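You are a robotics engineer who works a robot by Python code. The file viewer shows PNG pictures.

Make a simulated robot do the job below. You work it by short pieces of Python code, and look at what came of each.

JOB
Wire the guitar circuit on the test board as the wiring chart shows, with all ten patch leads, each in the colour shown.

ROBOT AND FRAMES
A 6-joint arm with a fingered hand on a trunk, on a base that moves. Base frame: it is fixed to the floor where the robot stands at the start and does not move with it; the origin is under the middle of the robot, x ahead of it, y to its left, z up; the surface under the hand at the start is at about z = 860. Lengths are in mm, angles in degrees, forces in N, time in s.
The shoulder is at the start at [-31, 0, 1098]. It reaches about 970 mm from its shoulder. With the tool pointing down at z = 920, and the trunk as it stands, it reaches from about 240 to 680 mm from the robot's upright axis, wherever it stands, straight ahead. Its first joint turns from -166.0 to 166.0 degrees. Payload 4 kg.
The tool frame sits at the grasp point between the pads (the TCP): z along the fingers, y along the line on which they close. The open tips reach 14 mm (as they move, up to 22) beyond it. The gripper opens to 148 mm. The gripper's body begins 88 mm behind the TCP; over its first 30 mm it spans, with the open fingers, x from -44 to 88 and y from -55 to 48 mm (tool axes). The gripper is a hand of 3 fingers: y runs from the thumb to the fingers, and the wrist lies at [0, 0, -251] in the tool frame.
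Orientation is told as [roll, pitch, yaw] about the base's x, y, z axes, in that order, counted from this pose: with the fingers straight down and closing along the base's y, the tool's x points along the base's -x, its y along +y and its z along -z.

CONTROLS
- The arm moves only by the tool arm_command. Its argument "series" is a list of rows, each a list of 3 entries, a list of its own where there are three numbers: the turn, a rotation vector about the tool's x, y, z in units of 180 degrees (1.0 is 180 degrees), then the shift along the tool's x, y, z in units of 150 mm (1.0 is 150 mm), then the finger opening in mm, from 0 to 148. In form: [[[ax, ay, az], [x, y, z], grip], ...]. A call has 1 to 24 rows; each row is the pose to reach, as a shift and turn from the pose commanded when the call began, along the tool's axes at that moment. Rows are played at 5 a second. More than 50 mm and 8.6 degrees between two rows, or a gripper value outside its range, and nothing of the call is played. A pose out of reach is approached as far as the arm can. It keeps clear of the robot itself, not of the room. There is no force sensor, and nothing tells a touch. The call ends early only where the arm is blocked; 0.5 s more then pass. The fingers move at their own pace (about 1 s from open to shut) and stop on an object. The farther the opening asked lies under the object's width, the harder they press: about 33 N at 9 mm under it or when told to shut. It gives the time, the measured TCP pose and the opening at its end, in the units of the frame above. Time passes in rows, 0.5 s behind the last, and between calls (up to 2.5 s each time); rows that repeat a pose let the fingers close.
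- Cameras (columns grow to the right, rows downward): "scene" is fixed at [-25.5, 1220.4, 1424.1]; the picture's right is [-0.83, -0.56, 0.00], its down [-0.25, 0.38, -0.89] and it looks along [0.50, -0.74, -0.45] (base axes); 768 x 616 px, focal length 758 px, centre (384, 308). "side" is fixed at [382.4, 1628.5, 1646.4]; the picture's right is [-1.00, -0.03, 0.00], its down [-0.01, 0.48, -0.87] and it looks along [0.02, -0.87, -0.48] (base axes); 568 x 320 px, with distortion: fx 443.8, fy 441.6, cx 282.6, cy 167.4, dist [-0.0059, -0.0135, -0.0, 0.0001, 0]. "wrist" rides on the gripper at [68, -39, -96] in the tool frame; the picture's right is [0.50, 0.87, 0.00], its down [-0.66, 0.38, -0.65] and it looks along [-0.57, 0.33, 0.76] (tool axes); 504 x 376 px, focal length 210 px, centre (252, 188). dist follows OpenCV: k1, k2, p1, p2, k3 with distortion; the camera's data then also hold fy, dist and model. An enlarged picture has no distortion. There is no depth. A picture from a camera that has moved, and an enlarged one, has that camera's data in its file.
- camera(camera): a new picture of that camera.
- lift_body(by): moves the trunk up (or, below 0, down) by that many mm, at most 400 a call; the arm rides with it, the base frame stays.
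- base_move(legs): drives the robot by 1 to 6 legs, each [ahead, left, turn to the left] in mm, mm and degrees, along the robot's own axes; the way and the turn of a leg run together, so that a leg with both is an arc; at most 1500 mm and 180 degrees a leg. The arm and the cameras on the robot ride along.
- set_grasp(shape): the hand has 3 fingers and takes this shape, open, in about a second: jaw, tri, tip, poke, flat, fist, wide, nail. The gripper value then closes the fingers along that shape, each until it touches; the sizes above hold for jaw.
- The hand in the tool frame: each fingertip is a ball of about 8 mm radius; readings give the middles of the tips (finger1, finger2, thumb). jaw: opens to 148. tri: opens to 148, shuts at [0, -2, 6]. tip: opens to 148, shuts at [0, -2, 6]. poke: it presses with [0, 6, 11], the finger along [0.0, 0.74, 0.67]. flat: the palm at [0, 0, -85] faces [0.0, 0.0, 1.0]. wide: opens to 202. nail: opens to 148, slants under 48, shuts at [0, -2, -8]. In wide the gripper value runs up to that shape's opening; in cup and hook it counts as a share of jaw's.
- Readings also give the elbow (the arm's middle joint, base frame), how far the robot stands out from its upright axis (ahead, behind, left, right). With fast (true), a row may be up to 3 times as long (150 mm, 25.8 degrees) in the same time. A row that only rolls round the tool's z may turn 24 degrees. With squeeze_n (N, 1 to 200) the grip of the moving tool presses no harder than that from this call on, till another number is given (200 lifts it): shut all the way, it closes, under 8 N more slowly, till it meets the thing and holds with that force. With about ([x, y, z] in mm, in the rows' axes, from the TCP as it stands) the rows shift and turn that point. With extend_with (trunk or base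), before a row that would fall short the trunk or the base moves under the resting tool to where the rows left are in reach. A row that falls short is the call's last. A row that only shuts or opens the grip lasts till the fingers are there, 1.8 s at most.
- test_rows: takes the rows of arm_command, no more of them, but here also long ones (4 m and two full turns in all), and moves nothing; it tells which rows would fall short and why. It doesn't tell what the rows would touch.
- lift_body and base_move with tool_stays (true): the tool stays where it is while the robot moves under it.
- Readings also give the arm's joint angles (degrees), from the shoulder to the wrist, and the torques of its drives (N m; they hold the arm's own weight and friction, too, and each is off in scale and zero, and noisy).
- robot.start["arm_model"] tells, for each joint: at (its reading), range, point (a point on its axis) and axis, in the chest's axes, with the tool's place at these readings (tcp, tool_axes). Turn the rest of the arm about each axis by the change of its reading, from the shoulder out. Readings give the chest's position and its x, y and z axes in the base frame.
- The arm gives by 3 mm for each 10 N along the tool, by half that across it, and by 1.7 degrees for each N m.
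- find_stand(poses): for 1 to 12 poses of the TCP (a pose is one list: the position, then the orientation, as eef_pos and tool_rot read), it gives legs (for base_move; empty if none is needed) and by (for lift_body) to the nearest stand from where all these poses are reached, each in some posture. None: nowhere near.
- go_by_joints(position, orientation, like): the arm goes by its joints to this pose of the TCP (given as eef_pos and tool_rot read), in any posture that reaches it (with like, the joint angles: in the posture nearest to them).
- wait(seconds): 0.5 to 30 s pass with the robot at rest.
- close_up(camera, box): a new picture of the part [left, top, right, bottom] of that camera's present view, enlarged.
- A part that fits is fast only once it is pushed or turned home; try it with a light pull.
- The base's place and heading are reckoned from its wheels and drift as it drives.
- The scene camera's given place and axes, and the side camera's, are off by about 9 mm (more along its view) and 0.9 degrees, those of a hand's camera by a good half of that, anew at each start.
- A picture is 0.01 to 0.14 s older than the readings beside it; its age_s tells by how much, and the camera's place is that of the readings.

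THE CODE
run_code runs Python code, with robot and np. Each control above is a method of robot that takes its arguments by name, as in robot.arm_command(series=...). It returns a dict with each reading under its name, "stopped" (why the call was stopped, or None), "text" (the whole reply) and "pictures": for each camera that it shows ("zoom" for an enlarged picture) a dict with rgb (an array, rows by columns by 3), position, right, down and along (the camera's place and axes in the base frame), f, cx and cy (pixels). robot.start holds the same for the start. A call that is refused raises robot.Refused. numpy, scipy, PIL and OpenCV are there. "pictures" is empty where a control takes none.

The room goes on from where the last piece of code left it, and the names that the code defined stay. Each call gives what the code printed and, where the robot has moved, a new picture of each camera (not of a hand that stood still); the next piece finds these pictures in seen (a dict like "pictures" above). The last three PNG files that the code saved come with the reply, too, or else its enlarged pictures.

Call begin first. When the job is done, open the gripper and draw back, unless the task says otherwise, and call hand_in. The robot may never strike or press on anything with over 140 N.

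Request:
begin()

```text
The code runs in /workdir/runs/start0.
t: 0.0
eef_pos: [347.6, -206.1, 1155.9]
tool_rot: [0.0, 0.0, 0.0]
finger_gap: 148.1
shape: jaw
fingertips: [[70.7, 41.0, 6.5], [-70.9, 40.7, 6.1], [-0.7, -81.5, 5.6]]
joint angles: [32.2, 0.2, 0.0, 97.9, 4.9, 74.4, -123.2]
joint torques: [-0.21, -17.0, 1.07, -10.44, 0.18, 0.34, -0.18]
elbow: [59.6, -20.5, 1463.6]
trunk travel left (down, up): [-250.0, 67.0]
robot x, y, heading: [-0.6, -1.8, -0.0]
stands out: [431.0, 293.0, 335.0, 297.0]
chest position: [-61.3, 0.3, 1103.5]
chest axes: [[0.988, 0.0, -0.1542], [0.0, 1.0, 0.0], [0.1542, 0.0, 0.988]]
at 0 s; pictures: scene, wrist, side
```

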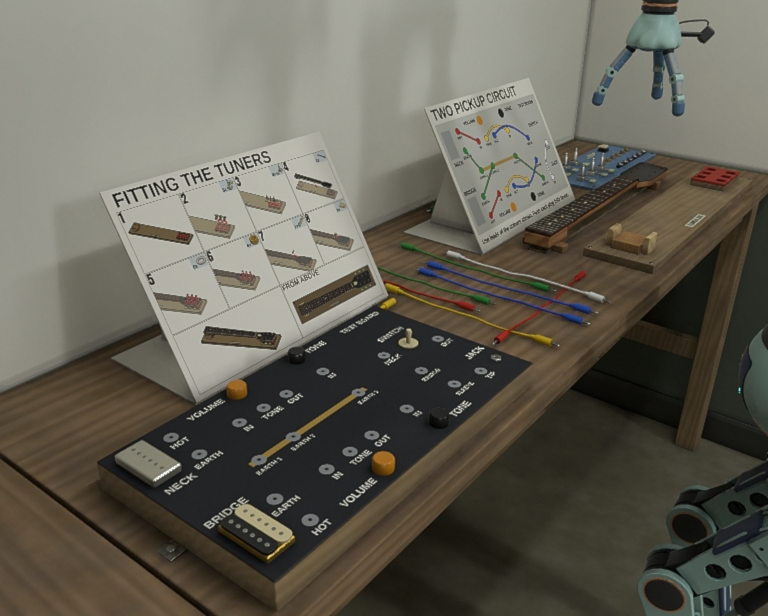

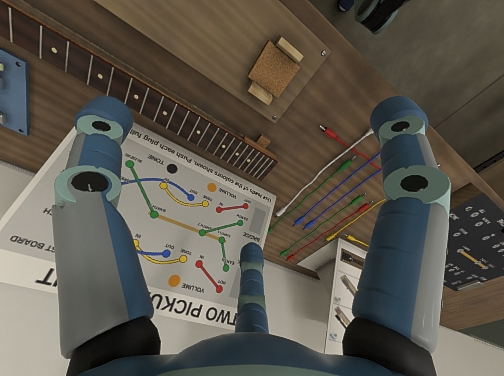

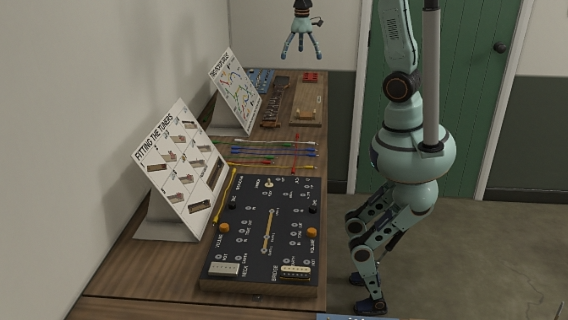

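```python
import json
print(robot.start.keys())
print(robot.start['arm_model'])
print(robot.start['text'])
from PIL import Image
def save(p,name):
    Image.fromarray(p['rgb']).save(name)
r=robot.close_up(camera='scene',box=[420,70,580,260]); save(r['pictures']['zoom'],'a.png')
print({k:v for k,v in r['pictures']['zoom'].items() if k!='rgb'}, r['pictures']['zoom']['rgb'].shape)
r=robot.close_up(camera='scene',box=[370,220,630,370]); save(r['pictures']['zoom'],'b.png')
r=robot.close_up(camera='scene',box=[90,290,540,616]); save(r['pictures']['zoom'],'c.png')
```

```text
dict_keys(['stopped', 'text', 't', 'eef_pos', 'tool_rot', 'finger_gap', 'shape', 'fingertips', 'joint angles', 'joint torques', 'elbow', 'trunk travel left (down, up)', 'robot x, y, heading', 'stands out', 'chest position', 'chest axes', 'pictures', 'arm_model'])
{'at': [32.22, 0.22, 0.0, 97.88, 4.9, 74.43, -123.23], 'range': [[-164.0, 164.0], [-84.0, 118.0], [0.0, 0.0], [2.0, 147.0], [-164.0, 164.0], [-115.0, 115.0], [-172.0, 172.0]], 'point': [[30.0, 0.0, -167.5], [30.0, 0.0, 0.0], [30.4, -0.2, 112.3], [63.4, -21.1, 374.2], [160.6, -82.3, 396.3], [357.4, -206.3, 363.2], [368.2, -206.3, 294.0]], 'axis': [[0.0, 0.0, -1.0], [0.5331, 0.846, 0.0], [0.0, 0.0, 0.0], [0.5331, 0.846, 0.0], [0.8376, -0.5278, -0.1409], [0.5414, 0.8365, 0.0845], [0.1542, 0.0001, -0.988]], 'slides': [False, False, False, False, False, False, False], 'tcp': [396.1, -206.3, 115.5], 'tool_axes': [[-0.988, 0.0, -0.1542], [-0.0001, 1.0, 0.0], [0.1542, 0.0001, -0.988]]}
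t: 0.0
eef_pos: [347.6, -206.1, 1155.9]
tool_rot: [0.0, 0.0, 0.0]
finger_gap: 148.1
shape: jaw
fingertips: [[70.7, 41.0, 6.5], [-70.9, 40.7, 6.1], [-0.7, -81.5, 5.6]]
joint angles: [32.2, 0.2, 0.0, 97.9, 4.9, 74.4, -123.2]
joint torques: [-0.21, -17.0, 1.07, -10.44, 0.18, 0.34, -0.18]
elbow: [59.6, -20.5, 1463.6]
trunk travel left (down, up): [-250.0, 67.0]
robot x, y, heading: [-0.6, -1.8, -0.0]
stands out: [431.0, 293.0, 335.0, 297.0]
chest position: [-61.3, 0.3, 1103.5]
chest axes: [[0.988, 0.0, -0.1542], [0.0, 1.0, 0.0], [0.1542, 0.0, 0.988]]
{'position': array([ -25.5, 1220.4, 1424.1]), 'right': array([-0.8314, -0.5556,  0.    ]), 'down': array([-0.2511,  0.3758, -0.892 ]), 'along': array([ 0.4956, -0.7417, -0.4519]), 'f': 2457.2, 'cx': 7.9, 'cy': 771.6, 'age_s': 0.071} (616, 768, 3)
at 0 s; pictures: a.png, b.png, c.png
```

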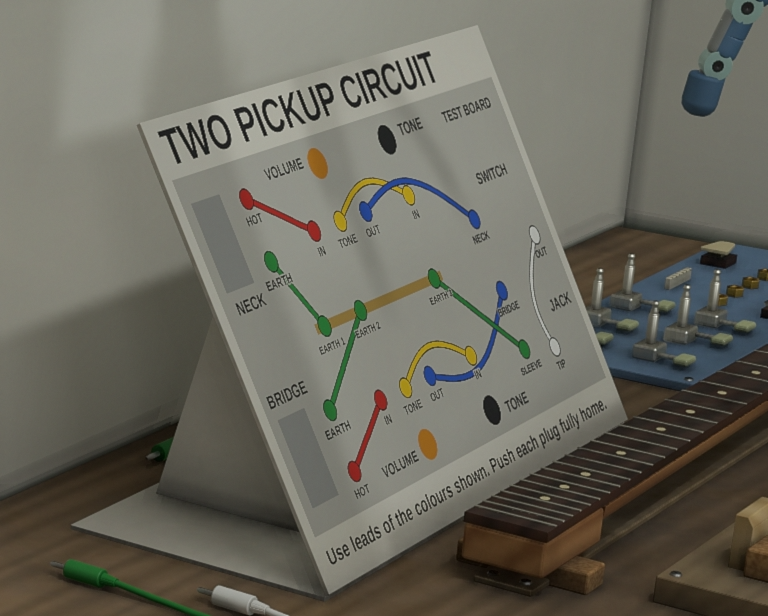

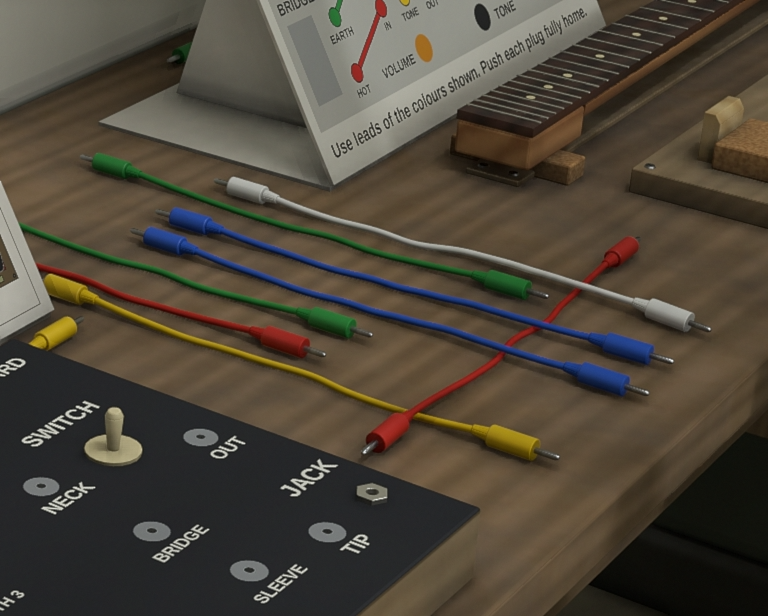

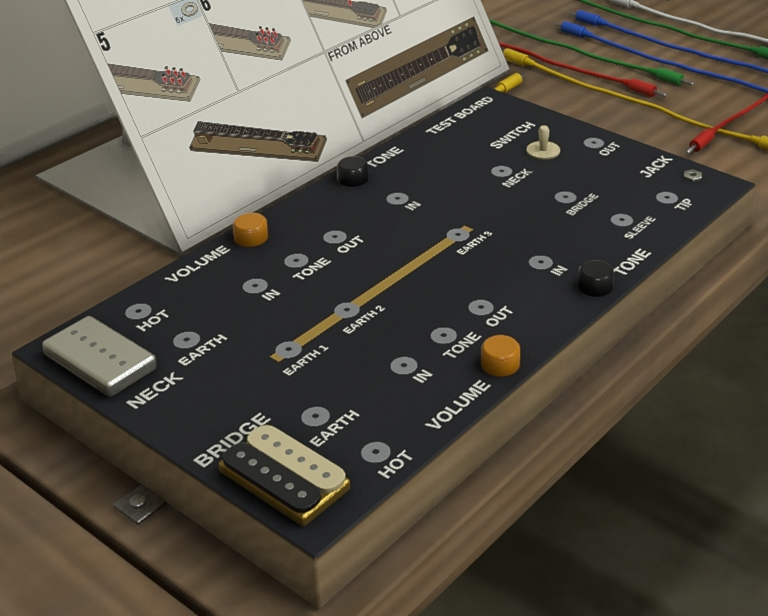

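```python
r=robot.close_up(camera='side',box=[180,110,340,200]); save(r['pictures']['zoom'],'a.png')
r=robot.close_up(camera='side',box=[120,140,360,310]); save(r['pictures']['zoom'],'b.png')
r=robot.close_up(camera='scene',box=[430,100,570,240]); save(r['pictures']['zoom'],'c.png')
```

```text
at 0 s; pictures: a.png, b.png, c.png
```

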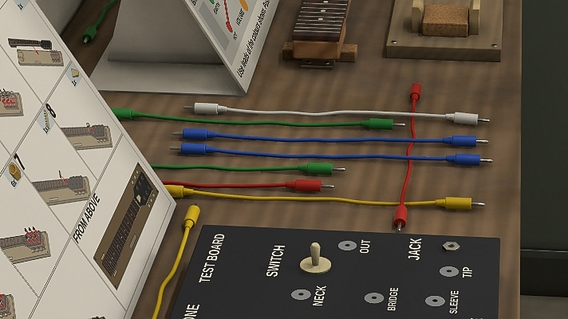

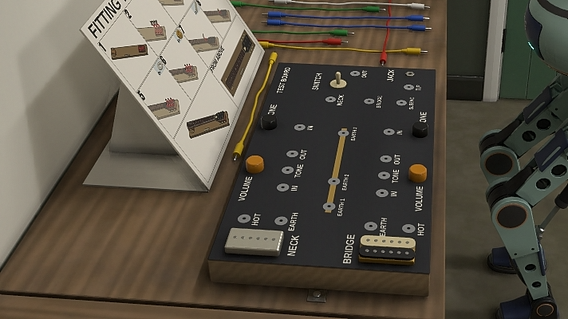

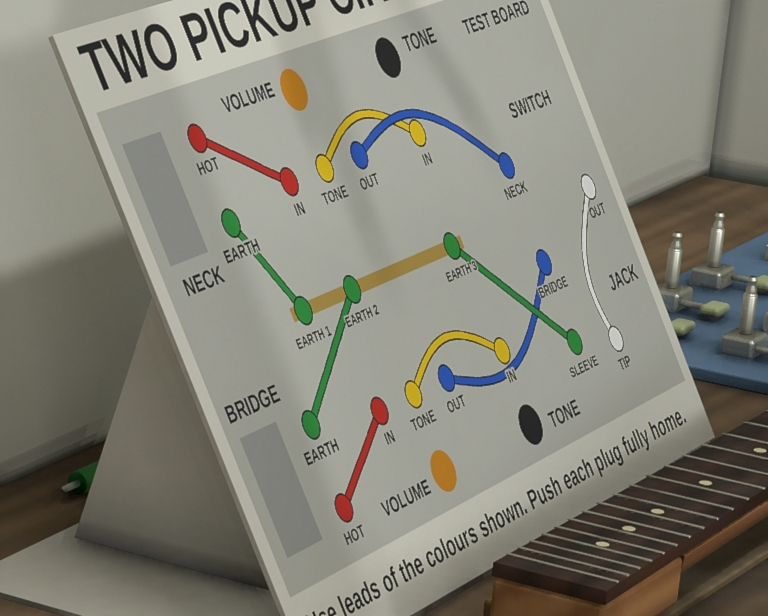

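```python
import time, cv2
from scipy.spatial.transform import Rotation as Rot
np.set_printoptions(precision=1,suppress=True,linewidth=150)
def ray(p,u,v):
    d=np.array(p['along'])+(u-p['cx'])/p['f']*np.array(p['right'])+(v-p['cy'])/p.get('fy',p['f'])*np.array(p['down'])
    return np.array(p['position'],float),d/np.linalg.norm(d)
def onz(p,u,v,z):
    o,d=ray(p,u,v); return o+d*(z-o[2])/d[2]
def proj(p,X):
    X=np.array(X,float)-p['position']; z=X@p['along']
    return np.stack([p['cx']+p['f']*(X@p['right'])/z,p['cy']+p.get('fy',p['f'])*(X@p['down'])/z],-1)
def tri(rays):
    A=np.zeros((3,3));b=np.zeros(3)
    for o,d in rays:
        M=np.eye(3)-np.outer(d,d);A+=M;b+=M@o
    X=np.linalg.solve(A,b)
    return X,[np.linalg.norm(np.cross(X-o,d)) for o,d in rays]
P=robot.start['pictures']
S=P['scene'];D=P['side']
print({k:v for k,v in D.items() if k!='rgb'})
print({k:v for k,v in P['wrist'].items() if k!='rgb'})
for n,a,b in [('corner near',(275,585),(319,282)),('corner farL',(98,463),(199,279)),('corner R',(531,363),(320,177)),('earth1',(259,461),(266,251)),('tip',(481,371),(305,187))]:
    print(n,tri([ray(S,*a),ray(D,*b)]))
for n,a in [('white A',(455,255)),('white B',(596,297)),('green',(408,246)),('red',(580,276)),('red',(501,336)),('yel',(543,340)),('yel2',(388,303)),('gr hid',(432,207)),('stand',(483,253)),('stand',(404,232)),('stand2',(195,403)),('stand2',(113,357)),('stand2',(388,297)),('edge',(600,330))]:
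    print(n,onz(S,*a,865))
```

```text
{'position': array([ 382.4, 1628.5, 1646.4]), 'right': array([-1., -0.,  0.]), 'down': array([-0. ,  0.5, -0.9]), 'along': array([ 0. , -0.9, -0.5]), 'f': 443.8, 'cx': 282.6, 'cy': 167.4, 'fy': 441.6, 'dist': array([-0., -0., -0.,  0.,  0.]), 'model': 'radial', 'age_s': 0.077}
{'position': array([ 281.2, -246.5, 1252. ]), 'right': array([-0.5,  0.9,  0. ]), 'down': array([0.7, 0.4, 0.7]), 'along': array([ 0.6,  0.3, -0.8]), 'f': 209.8, 'cx': 252.0, 'cy': 188.0, 'age_s': 0.035}
corner near (array([317. , 874.9, 923.1]), [np.float64(6.910406094617362), np.float64(6.910406094617528)])
corner farL (array([600.8, 843.3, 901.8]), [np.float64(2.0303094632578476), np.float64(2.0303094632580057)])
corner R (array([292.8, 389.6, 914.1]), [np.float64(10.213143873407988), np.float64(10.21314387340808)])
earth1 (array([446.6, 753.4, 914.5]), [np.float64(3.0575443295459297), np.float64(3.0575443295457037)])
tip (array([342.1, 437.8, 907.2]), [np.float64(8.155078378991872), np.float64(8.155078378991838)])
white A [599.3  43.4 865. ]
white B [314.2  70.8 865. ]
green [697.2  54.7 865. ]
red [367.5   4.  865. ]
red [387.3 282.2 865. ]
yel [329.2 258.4 865. ]
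yel2 [592.3 283.9 865. ]
gr hid [ 774.3 -167.9  865. ]
stand [559.7   5.1 865. ]
stand [744.   -4.5 865. ]
stand2 [640.5 668.9 865. ]
stand2 [826.6 651.2 865. ]
stand2 [604.8 265.  865. ]
edge [268.6 180.  865. ]
at 0 s; pictures: none, as the robot has not moved
```

```python
R0=np.diag([-1.,1,-1])
def rpy2R(r): return Rot.from_euler('xyz',r,degrees=True).as_matrix()@R0
def R2rpy(R): return Rot.from_matrix(R@R0).as_euler('xyz',degrees=True)
ST={'r':robot.start,'grip':148.}
def upd(r):
    if 'eef_pos' in r: ST['r']=r
    if r.get('stopped'): print('STOPPED:',r['stopped'])
    return r
def pos(): return np.array(ST['r']['eef_pos'],float)
def rot(): return rpy2R(ST['r']['tool_rot'])
def grip(g,n=1,**k):
    ST['grip']=g
    return upd(robot.arm_command(series=[[[0,0,0],[0,0,0],g]]*n,**k))
for sh in ['jaw','tri','tip','nail']:
    upd(robot.set_grasp(shape=sh))
    for g in [100,60,48,35,25,13,0]:
        r=grip(g,2)
        print(sh,g,r['finger_gap'],r['fingertips'])
        if g==13:
            z=robot.close_up(camera='scene',box=[600,0,720,120]); Image.fromarray(z['pictures']['zoom']['rgb']).save(sh+'.png')
print(r['text'])
```

```text
jaw 100 98.8 [[49.3, 28.3, 5.9], [-48.7, 28.1, 5.9], [0.0, -57.5, 6.0]]
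jaw 60 60.0 [[31.9, 19.1, 6.7], [-32.4, 19.3, 6.1], [0.4, -38.1, 6.4]]
jaw 48 45.7 [[27.0, 16.4, 5.6], [-27.0, 16.4, 6.3], [0.1, -32.2, 5.7]]
jaw 35 33.9 [[20.3, 11.2, 5.3], [-20.5, 11.7, 5.3], [-0.3, -24.7, 6.5]]
jaw 25 25.1 [[18.3, 9.7, 6.5], [-17.4, 8.5, 6.5], [-0.5, -21.7, 5.2]]
jaw 13 13.3 [[12.0, 7.5, 5.5], [-12.6, 7.0, 6.2], [0.1, -13.7, 6.2]]
jaw 0 0.0 [[5.0, 3.6, 6.3], [-4.9, 2.9, 6.0], [-0.3, -5.2, 5.2]]
tri 100 98.1 [[50.4, 28.7, 6.0], [-50.2, 29.0, 6.2], [0.1, -57.7, 6.8]]
tri 60 60.9 [[33.0, 18.6, 5.7], [-33.7, 19.0, 6.1], [0.0, -38.3, 5.9]]
tri 48 47.3 [[26.4, 15.4, 6.1], [-26.7, 16.1, 5.9], [-0.1, -31.8, 5.8]]
tri 35 32.9 [[20.7, 11.6, 5.5], [-21.2, 11.8, 6.4], [0.4, -24.8, 6.2]]
tri 25 25.6 [[16.8, 10.0, 5.1], [-17.1, 10.1, 4.8], [0.0, -19.9, 6.3]]
tri 13 13.0 [[10.0, 6.1, 5.2], [-9.9, 5.9, 5.1], [0.0, -13.4, 4.7]]
tri 0 0.0 [[5.2, 3.1, 5.8], [-5.2, 3.7, 6.1], [0.5, -4.8, 4.4]]
tip 100 100.4 [[49.6, 28.9, 6.4], [-49.3, 29.1, 6.1], [0.5, -57.2, 6.5]]
tip 60 59.8 [[31.6, 17.5, 5.9], [-31.6, 18.9, 6.5], [0.3, -36.5, 6.5]]
tip 48 47.9 [[26.5, 16.3, 5.9], [-26.7, 15.9, 6.3], [0.2, -32.1, 6.1]]
tip 35 34.7 [[20.8, 11.9, 5.9], [-20.4, 11.3, 6.2], [0.1, -25.0, 6.3]]
tip 25 23.6 [[11.9, 7.4, 3.8], [-11.7, 7.0, 3.0], [-0.5, -17.2, 3.0]]
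tip 13 14.3 [[11.5, 6.0, 5.3], [-11.0, 5.7, 4.5], [0.4, -14.0, 4.6]]
tip 0 0.0 [[4.5, 3.6, 5.6], [-4.7, 4.4, 5.4], [-0.1, -5.6, 4.9]]
nail 100 97.7 [[48.4, 29.0, 5.2], [-49.5, 29.6, 6.0], [-0.7, -58.5, 5.6]]
nail 60 56.8 [[29.1, 16.4, -1.5], [-28.7, 16.1, -2.1], [0.2, -34.4, -2.1]]
nail 48 47.4 [[26.5, 17.0, -8.2], [-27.1, 15.9, -8.7], [-0.3, -31.9, -8.2]]
nail 35 33.8 [[21.2, 11.9, -8.1], [-21.7, 12.4, -8.1], [0.3, -24.7, -8.3]]
nail 25 22.0 [[16.6, 10.4, -7.5], [-17.2, 10.1, -8.1], [0.1, -20.0, -8.2]]
nail 13 11.0 [[7.8, 3.8, -11.0], [-8.2, 3.5, -10.7], [1.0, -10.9, -11.0]]
nail 0 0.0 [[5.1, 3.8, -9.3], [-4.9, 2.5, -8.0], [1.0, -4.8, -9.0]]
t: 39.8
eef_pos: [347.6, -206.1, 1155.9]
tool_rot: [0.0, 0.0, 0.0]
finger_gap: 0.0
shape: nail
fingertips: [[5.1, 3.8, -9.3], [-4.9, 2.5, -8.0], [1.0, -4.8, -9.0]]
joint angles: [32.2, 0.2, 0.0, 97.9, 4.9, 74.4, -123.2]
joint torques: [-0.14, -17.26, 1.2, -10.34, 0.21, 0.28, -0.21]
elbow: [59.6, -20.5, 1463.6]
joints allow a turn about the tool's z of: [290.0, -50.0]
trunk travel left (down, up): [-250.0, 67.0]
robot x, y, heading: [-0.6, -1.8, -0.0]
stands out: [406.0, 293.0, 335.0, 268.0]
chest position: [-61.3, 0.3, 1103.5]
chest axes: [[0.988, 0.0, -0.1542], [0.0, 1.0, 0.0], [0.1542, 0.0, 0.988]]
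at 40 s; pictures: scene, wrist, side, tri.png, tip.png, nail.png
```

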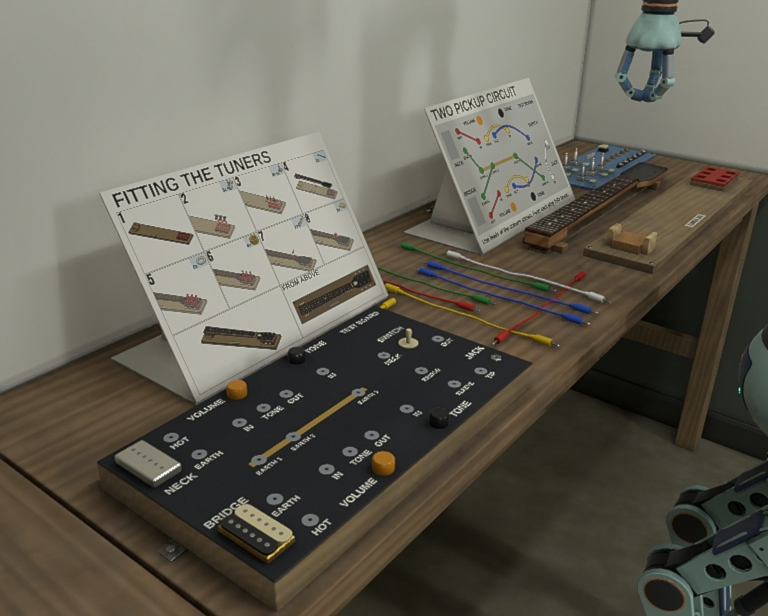

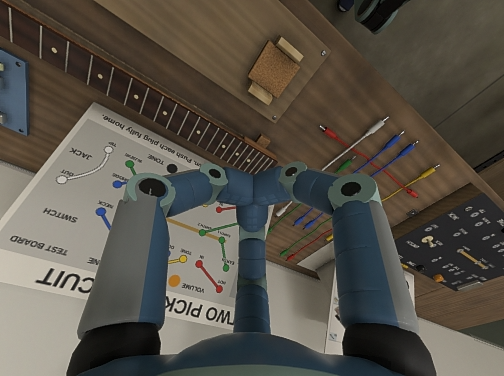

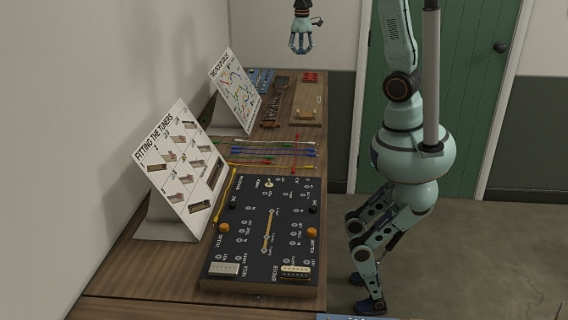

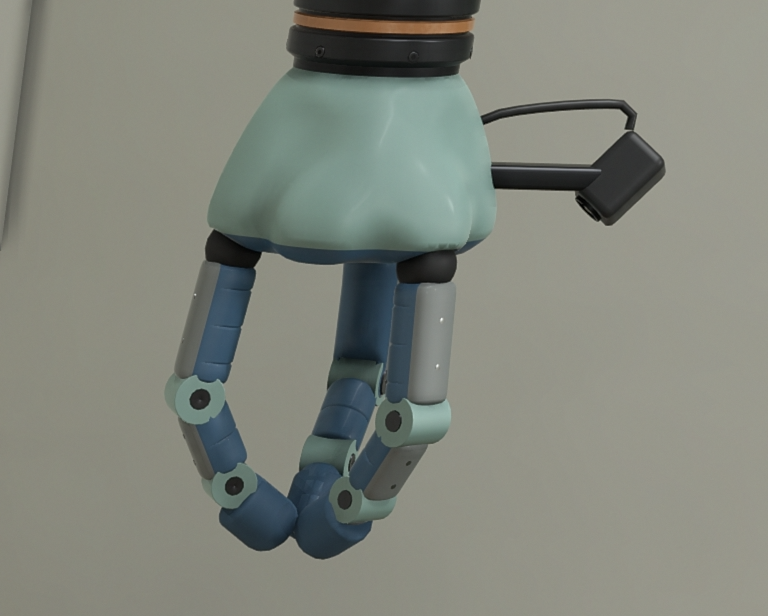

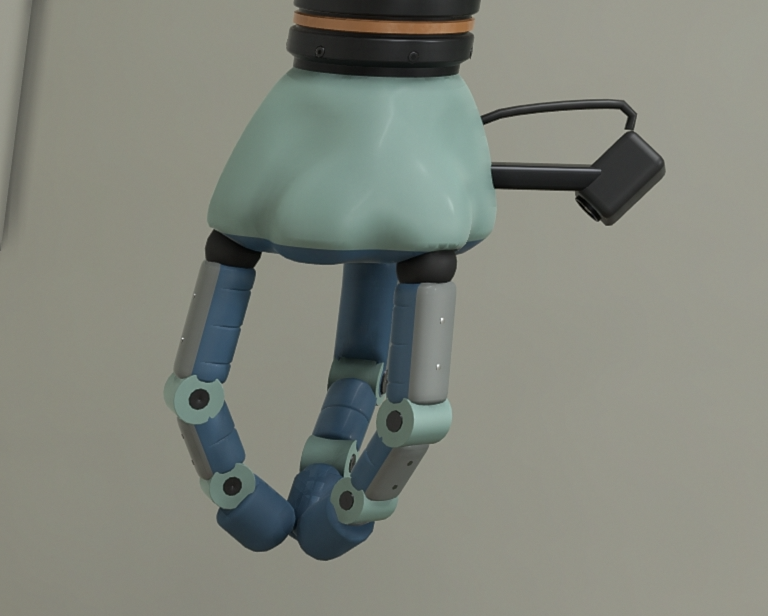

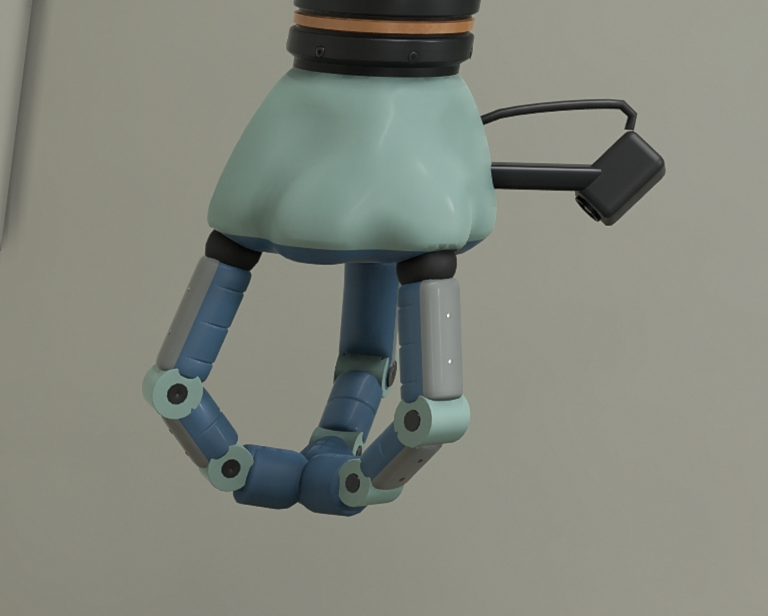

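```python
for n,a,b in [('stand2 top L',(100,192),(134,160)),('stand2 top R',(320,132),(181,98)),('stand1 top L',(425,107),(208,73)),('stand1 top R',(528,79),(229,48)),('stand1 bot L',(483,253),(248,134)),('stand2 bot L',(195,403),(199,242)),('stand2 foot',(113,357),(133,238))]:
    print(n,tri([ray(S,*a),ray(D,*b)]))
for a in [(0,422),(400,222),(575,140)]: print(onz(S,*a,860))
for a in [(83,295),(216,95),(326,300),(326,72)]: print(onz(D,*a,860))
CMD={'p':pos(),'R':rot()}
def rows_to(p0,R0_,wps,g,step=45,astep=8):
    rows=[];pp,RR=p0,R0_
    for p,R in wps:
        rv=Rot.from_matrix(RR.T@R).as_rotvec()
        n=max(1,int(np.ceil(max(np.linalg.norm(p-pp)/step,np.degrees(np.linalg.norm(rv))/astep))))
        for i in range(1,n+1):
            rows.append((pp+(p-pp)*i/n,RR@Rot.from_rotvec(rv*i/n).as_matrix()))
        pp,RR=p,R
    return rows
def rel(p0,Rb,p,R,g):
    return [list(map(float,Rot.from_matrix(Rb.T@R).as_rotvec()/np.pi)),list(map(float,Rb.T@(p-p0)/150)),float(g)]
def sync():
    CMD['p']=pos();CMD['R']=rot()
def path(wps,g=None,step=45,astep=8,verbose=True,**k):
    if g is None: g=ST['grip']
    ST['grip']=g
    wps=[(np.array(p,float),CMD['R'] if R is None else (rpy2R(R) if np.ndim(R)==1 else np.array(R))) for p,R in wps]
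    rows=rows_to(CMD['p'],CMD['R'],wps,g,step,astep)
    while rows:
        ch=[]
        for p,R in rows[:24]:
            if ch and np.linalg.norm(Rot.from_matrix(CMD['R'].T@R).as_rotvec())>np.radians(170): break
            ch.append((p,R))
        rows=rows[len(ch):]
        r=upd(robot.arm_command(series=[rel(CMD['p'],CMD['R'],p,R,g) for p,R in ch],**k))
        CMD['p'],CMD['R']=ch[-1]
        e=pos()-CMD['p']; ea=np.degrees(np.linalg.norm(Rot.from_matrix(CMD['R'].T@rot()).as_rotvec()))
        if r['stopped'] or np.linalg.norm(e)>12 or ea>5:
            print('!! short',e,ea); print(r['text']); sync(); raise RuntimeError('move fell short')
    if verbose: print('at',pos(),np.array(r['tool_rot']),'err',e,round(ea,2),'gap',r['finger_gap'])
    return r
def goto(p,R=None,**k): return path([(p,R)],**k)
def test(wps,g=30):
    wps=[(np.array(p,float),CMD['R'] if R is None else (rpy2R(R) if np.ndim(R)==1 else np.array(R))) for p,R in wps]
    return robot.test_rows(series=[rel(CMD['p'],CMD['R'],p,R,g) for p,R in wps])
upd(robot.set_grasp(shape='jaw')); ST['grip']=148
print(test([([500,-206,1250],[0,0,0]),([700,-206,1250],[0,-30,0])])['text'])
```

```text
stand2 top L (array([ 780.1,  657.3, 1123.8]), [np.float64(0.1441457598887212), np.float64(0.1441457598887263)])
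stand2 top R (array([ 758.7,  233.5, 1124.3]), [np.float64(8.741032804751994), np.float64(8.741032804752098)])
stand1 top L (array([ 715.2,  -34. , 1126. ]), [np.float64(11.648297066031342), np.float64(11.648297066031846)])
stand1 top R (array([ 690.1, -451.1, 1119. ]), [np.float64(12.264254232893023), np.float64(12.264254232893219)])
stand1 bot L (array([567.2, -17. , 871.8]), [np.float64(15.417169534002005), np.float64(15.417169534001886)])
stand2 bot L (array([636.5, 670.4, 872. ]), [np.float64(3.9753213615012424), np.float64(3.9753213615014737)])
stand2 foot (array([827.1, 649.6, 867.2]), [np.float64(2.7716978840972293), np.float64(2.771697884097167)])
[820.6 831.9 860. ]
[789.3 -60.1 860. ]
[ 732.9 -921.3  860. ]
[882.3 857.9 860. ]
[ 785.4 -560.3  860. ]
[299.5 858.8 860. ]
[ 190.3 -981.8  860. ]
would fall short: row 2 (row 2: the arm is stretched; short by 60.0 mm and 9.0 degrees; the last pose is in reach with the trunk moved by 50.0 mm; with extend_with the robot looks for a place from which the rows are in reach)
fingertips at the last pose, as now bent (base frame): [[647.0, -167.0, 1209.0], [762.0, -168.0, 1276.0], [705.0, -283.0, 1243.0]]
at 41 s; pictures: scene, wrist, side
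```

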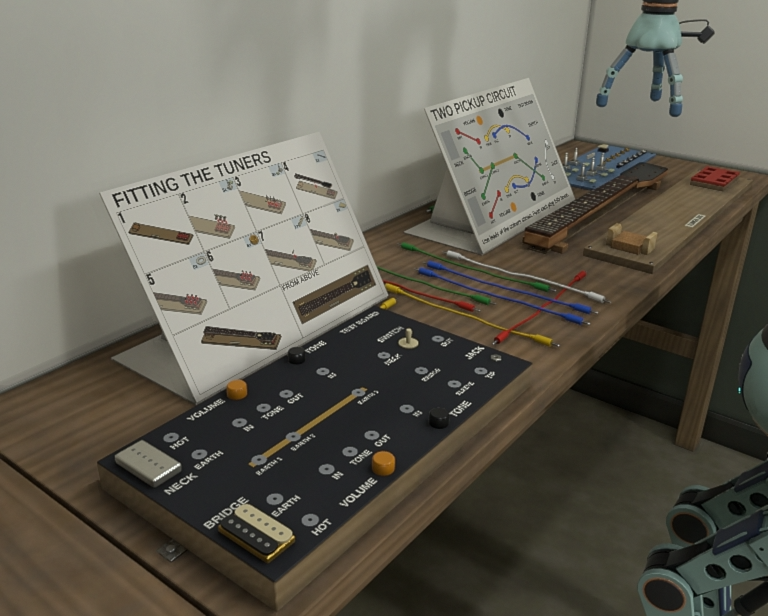

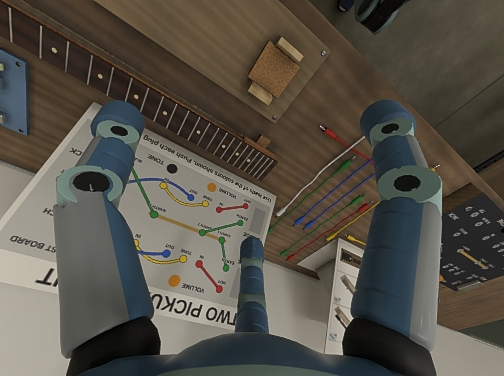

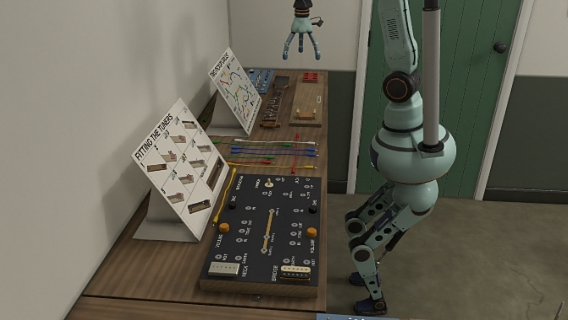

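```python
print(test([([400,100,1170],[0,0,0]),([400,100,1170],[0,0,-45])])['text'])
r=goto([400,100,1170],[0,0,0],g=148)
print(r['text'])
```

```text
every row is in reach
fingertips at the last pose, as now bent (base frame): [[380.0, 178.0, 1163.0], [479.0, 79.0, 1163.0], [344.0, 43.0, 1163.0]]
at [ 399.6  103.5 1169.8] [-0.2  0.  -0.1] err [-0.4  3.5 -0.2] 0.22 gap 147.5
t: 42.8
eef_pos: [399.6, 103.5, 1169.8]
tool_rot: [-0.2, 0.0, -0.1]
finger_gap: 147.5
shape: jaw
fingertips: [[71.4, 41.4, 6.0], [-71.6, 40.7, 5.9], [0.0, -81.6, 6.0]]
joint angles: [-15.5, 0.7, 0.0, 93.8, -2.7, 77.0, -74.1]
joint torques: [-0.91, -17.55, 0.94, -10.5, 0.14, 0.3, -0.18]
elbow: [64.2, 10.8, 1460.1]
joints allow a turn about the tool's z of: [240.0, -90.0]
trunk travel left (down, up): [-250.0, 67.0]
robot x, y, heading: [-0.6, -1.8, -0.0]
stands out: [482.0, 293.0, 335.0, 260.0]
chest position: [-61.4, 0.3, 1103.5]
chest axes: [[0.988, 0.0, -0.1542], [0.0, 1.0, 0.0], [0.1542, -0.0001, 0.988]]
at 43 s; pictures: scene, wrist, side
```

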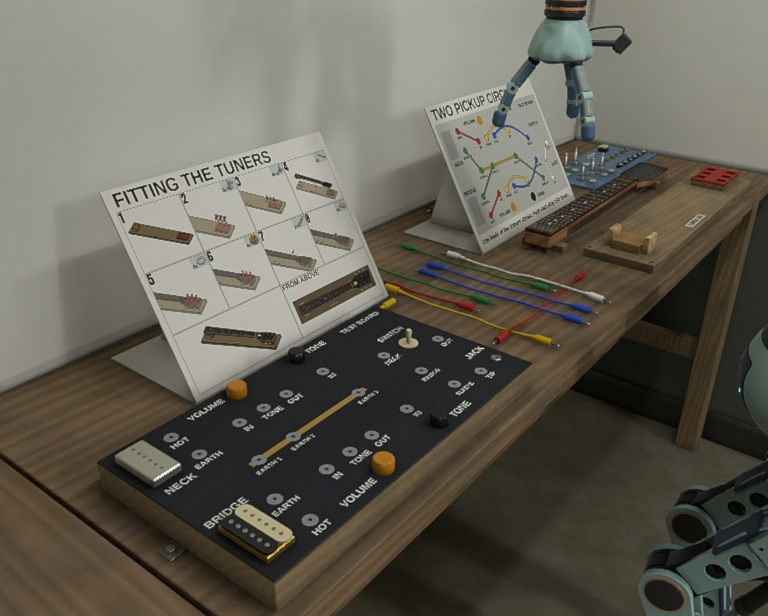

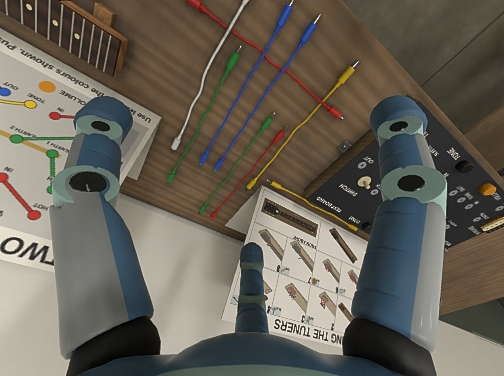

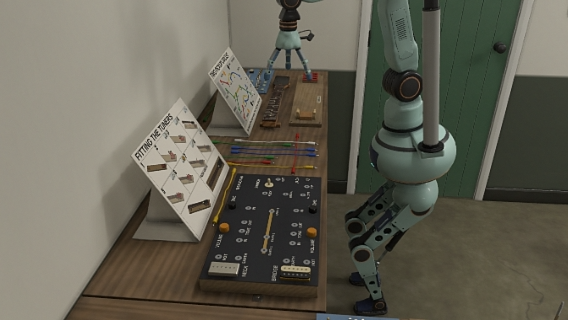

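```python
LOG=[]
def zoom(cam,box,name=None):
    z=robot.close_up(camera=cam,box=[float(b) for b in box])['pictures']['zoom']
    z['tp']=pos();z['tR']=rot();z['cam']=cam
    if name: save(z,name)
    return z
def shot(cam,name=None):
    z=robot.camera(camera=cam)['pictures'][cam]
    z['tp']=pos();z['tR']=rot();z['cam']=cam
    if name: save(z,name)
    return z
def wait(s=0.5): return upd(robot.wait(seconds=s))
r=wait(); print(pos(),r['tool_rot'])
W1=shot('wrist')
z1=zoom('wrist',[120,0,400,240],'a.png')
print({k:v for k,v in z1.items() if k!='rgb'},z1['rgb'].shape)
print(test([([560,110,1170],[0,0,-80]),([660,110,1170],[0,-20,0]),])['text'])
Rv=Rot.from_euler('y',-20,degrees=True).as_matrix()@rpy2R([0,0,-85])
print(test([([560,110,1170],[0,0,-85]),([680,110,1170],Rv),])['text'])
```

```text
[ 399.7  103.1 1169.5] [0.0, 0.0, 0.0]
{'position': array([ 332.8,   62.7, 1265.8]), 'right': array([-0.5,  0.9, -0. ]), 'down': array([0.7, 0.4, 0.7]), 'along': array([ 0.6,  0.3, -0.8]), 'f': 328.8, 'cx': 239.5, 'cy': 294.5, 'age_s': 0.051, 'tp': array([ 399.7,  103.1, 1169.5]), 'tR': array([[-1.,  0.,  0.],
       [ 0.,  1.,  0.],
       [ 0.,  0., -1.]]), 'cam': 'wrist'} (376, 504, 3)
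every row is in reach
fingertips at the last pose, as now bent (base frame): [[596.0, 151.0, 1140.0], [730.0, 151.0, 1189.0], [663.0, 28.0, 1164.0]]
every row is in reach
fingertips at the last pose, as now bent (base frame): [[716.0, 184.0, 1176.0], [727.0, 43.0, 1180.0], [606.0, 103.0, 1136.0]]
at 43 s; pictures: scene, wrist, side, a.png
```

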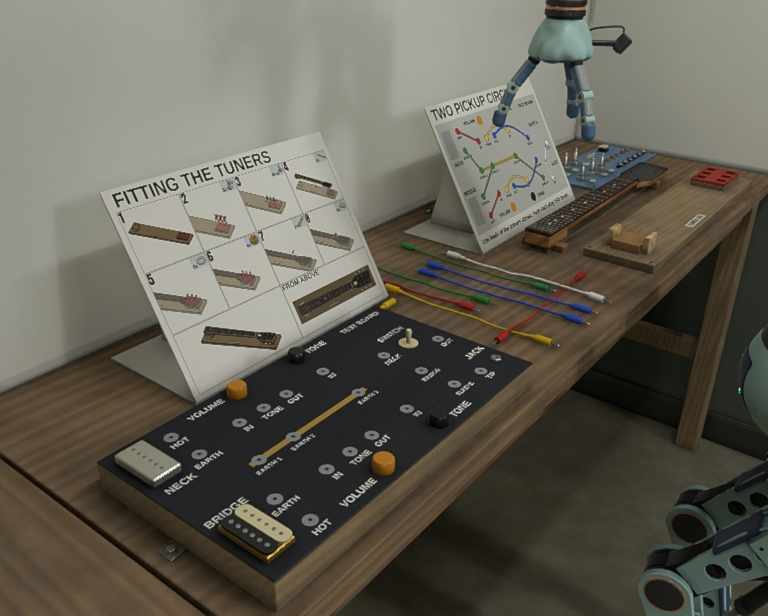

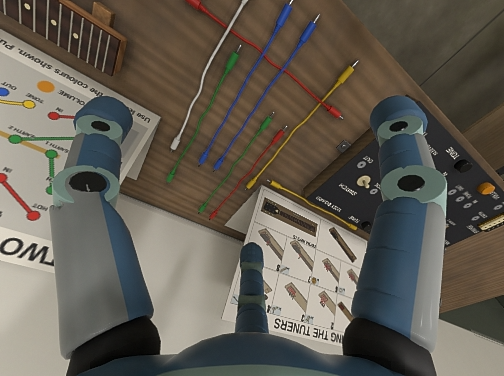

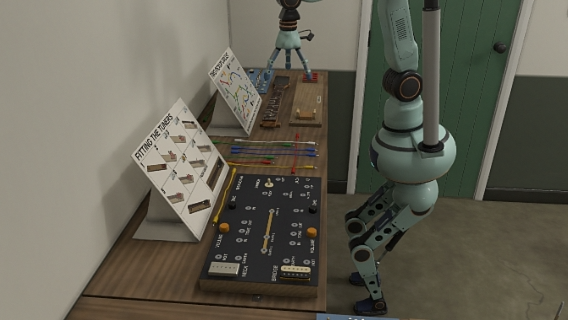

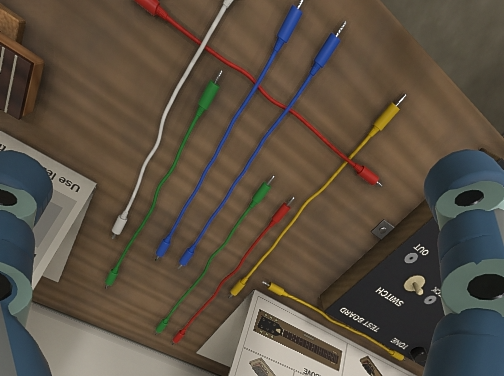

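```python
Rv=Rot.from_euler('y',-20,degrees=True).as_matrix()@rpy2R([0,0,-85])
r=path([([560,110,1190],[0,0,-85]),([680,110,1190],Rv)])
print(r['joint angles'])
W2=shot('wrist')
z2=zoom('wrist',[100,30,400,260],'a.png')
```

```text
at [ 679.9  111.  1190.3] [ 19.9  -1.7 -85.6] err [-0.1  1.   0.3] 0.3 gap 147.5
[-11.0, 39.5, 0.0, 30.2, -5.4, 82.0, 5.8]
at 47 s; pictures: scene, wrist, side, a.png
```

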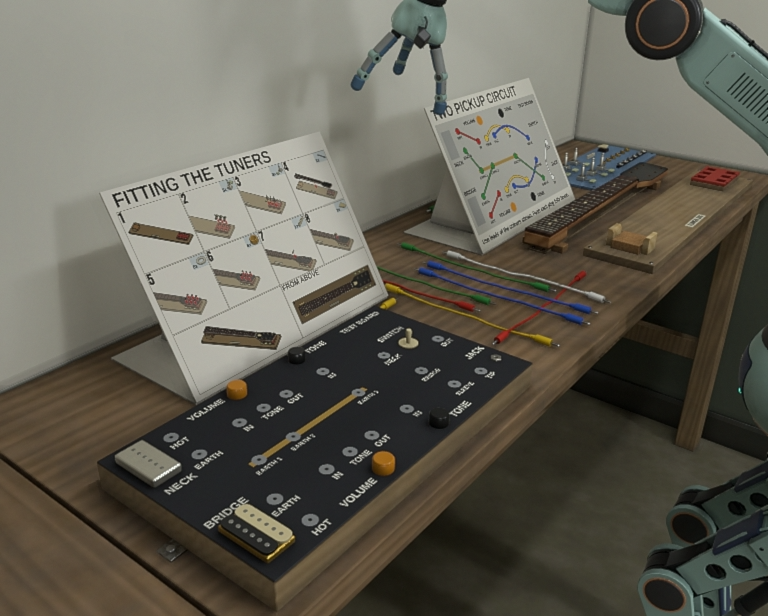

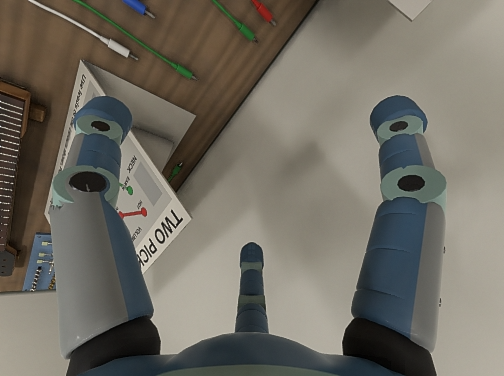

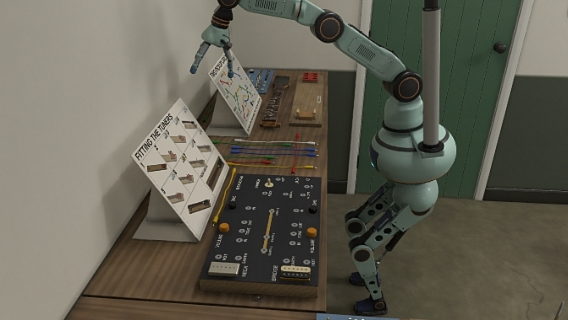

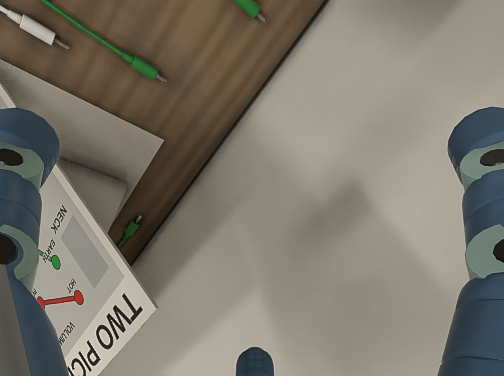

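```python
z2=zoom('wrist',[120,100,240,220],'a.png')
z3=zoom('scene',[395,170,495,260],'b.png')
z4=zoom('side',[190,90,270,145],'c.png')
for z in (z2,z3,z4): print({k:v for k,v in z.items() if k in('f','cx','cy','position')})
```

```text
{'position': array([ 606.6,  174.5, 1266.2]), 'f': 657.5, 'cx': 477.6, 'cy': 275.7}
{'position': array([ -25.5, 1220.4, 1424.1]), 'f': 5187.5, 'cx': -33.5, 'cy': 944.5}
{'position': array([ 382.4, 1628.5, 1646.4]), 'f': 2557.4, 'cx': 587.4, 'cy': 448.5}
at 47 s; pictures: a.png, b.png, c.png
```

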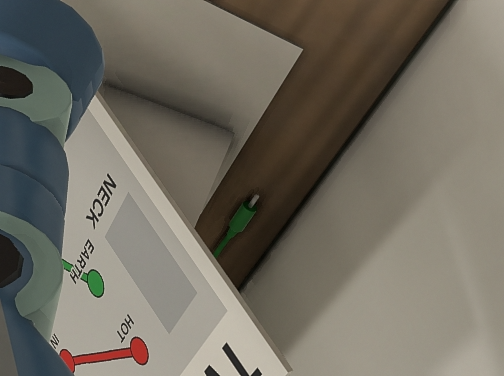

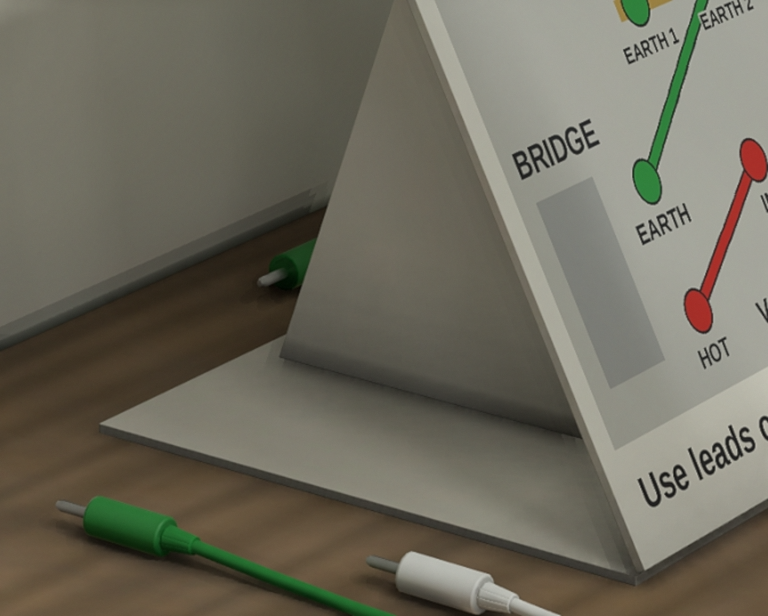

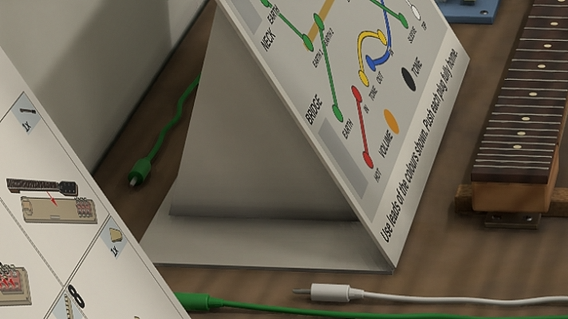

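```python
print('hidden pin tip',tri([ray(z2,257,195),ray(z3,260,283),ray(z4,131,184)]))
print('foot corner',tri([ray(z2,302,49),ray(z3,100,427)]))
print('wedge corner',tri([ray(z2,234,133),ray(z3,281,358),ray(z4,169,214)]))
HID=(z2,z3,z4)
r=path([([560,110,1190],[0,0,-85]),([400,0,1170],[0,0,0])])
r=upd(robot.base_move(legs=[[0,400,0]])); print(r['text']); sync()
```

```text
hidden pin tip (array([ 777.9, -162.2,  867.1]), [np.float64(2.566823193889959), np.float64(11.878476275937562), np.float64(10.857297277354176)])
foot corner (array([763.7, -40.1, 848.2]), [np.float64(3.2805003083997324), np.float64(3.28050030839974)])
wedge corner (array([ 741.4, -113.9,  864. ]), [np.float64(1.9943639412554077), np.float64(11.905900251179315), np.float64(10.791541702755723)])
at [ 399.4   -1.3 1170.5] [0.1 0.1 0. ] err [-0.6 -1.3  0.5] 0.14 gap 147.5
t: 54.2
eef_pos: [399.6, 395.4, 1170.2]
tool_rot: [0.1, 0.1, 0.7]
finger_gap: 147.5
shape: jaw
fingertips: [[71.4, 41.4, 6.0], [-71.6, 40.7, 5.9], [0.0, -81.6, 6.0]]
joint angles: [0.1, -1.3, 0.0, 95.8, 0.1, 76.7, -90.1]
joint torques: [-0.32, -17.06, 1.01, -10.54, 0.26, 0.31, -0.2]
elbow: [53.8, 391.6, 1463.4]
trunk travel left (down, up): [-250.0, 67.0]
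robot x, y, heading: [-2.6, 393.0, 0.6]
stands out: [483.0, 293.0, 335.0, 260.0]
chest position: [-62.0, 390.9, 1102.6]
chest axes: [[0.988, 0.0128, -0.1542], [-0.0128, 0.9999, 0.0004], [0.1542, 0.0016, 0.988]]
at 54 s; pictures: scene, wrist, side
```

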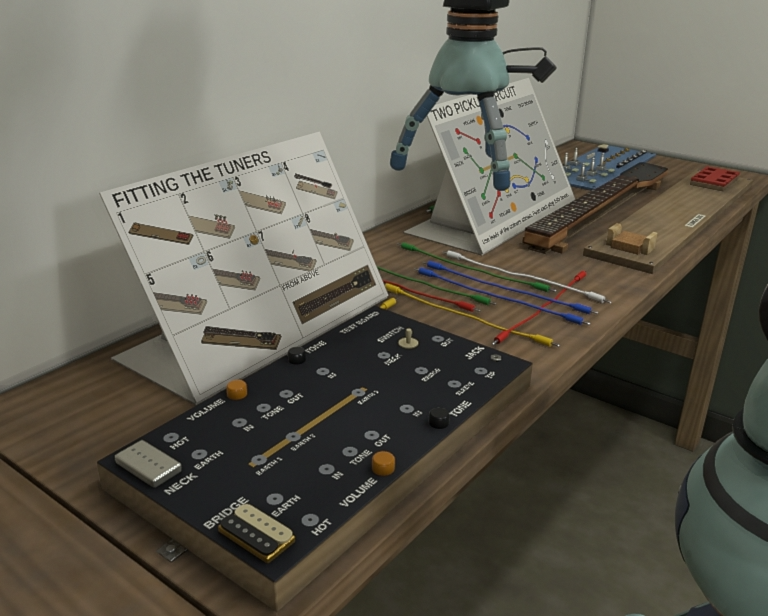

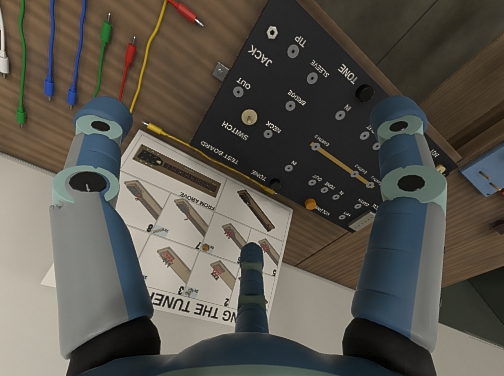

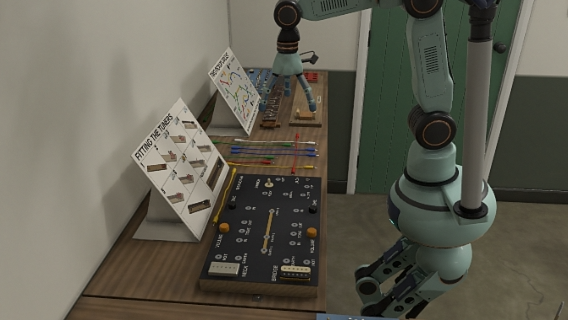

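```python
SPX=dict(N_HOT=(171,437),N_EARTH=(199,454),NV_IN=(239,422),NV_TONE=(263,407),NV_OUT=(286,393),NT_IN=(323,371),SW_NECK=(384,355),SW_OUT=(438,339),SW_BRIDGE=(421,370),TIP=(481,371),SLEEVE=(454,384),E1=(259,460),E2=(293,436),E3=(358,392),B_EARTH=(275,499),B_HOT=(310,520),BV_IN=(326,469),BV_TONE=(349,451),BV_OUT=(371,435),BT_IN=(406,408))
def zbox(cam,u,v,k=6):
    W,H={'scene':(768,616),'side':(568,320),'wrist':(504,376)}[cam]
    w,h=W/k,H/k
    u=min(max(u,w/2),W-w/2);v=min(max(v,h/2),H-h/2)
    return [u-w/2,v-h/2,u+w/2,v+h/2]
t0=time.time()
z=zoom('scene',zbox('scene',330,450),'a.png'); print(time.time()-t0,z['f'],z['cx'],z['cy'])
z=zoom('side',zbox('side',280,215),'b.png'); print(time.time()-t0,z['f'],z['cx'],z['cy'])
z=zoom('wrist',zbox('wrist',300,80),'c.png'); print(time.time()-t0,z['f'],z['cx'],z['cy'])
```

```text
1.3432989120483398 4547.5 708.0 -544.0
1.8723814487457275 2638.2 299.5 -125.1
2.359175443649292 1259.0 -36.0 836.0
at 54 s; pictures: a.png, b.png, c.png
```

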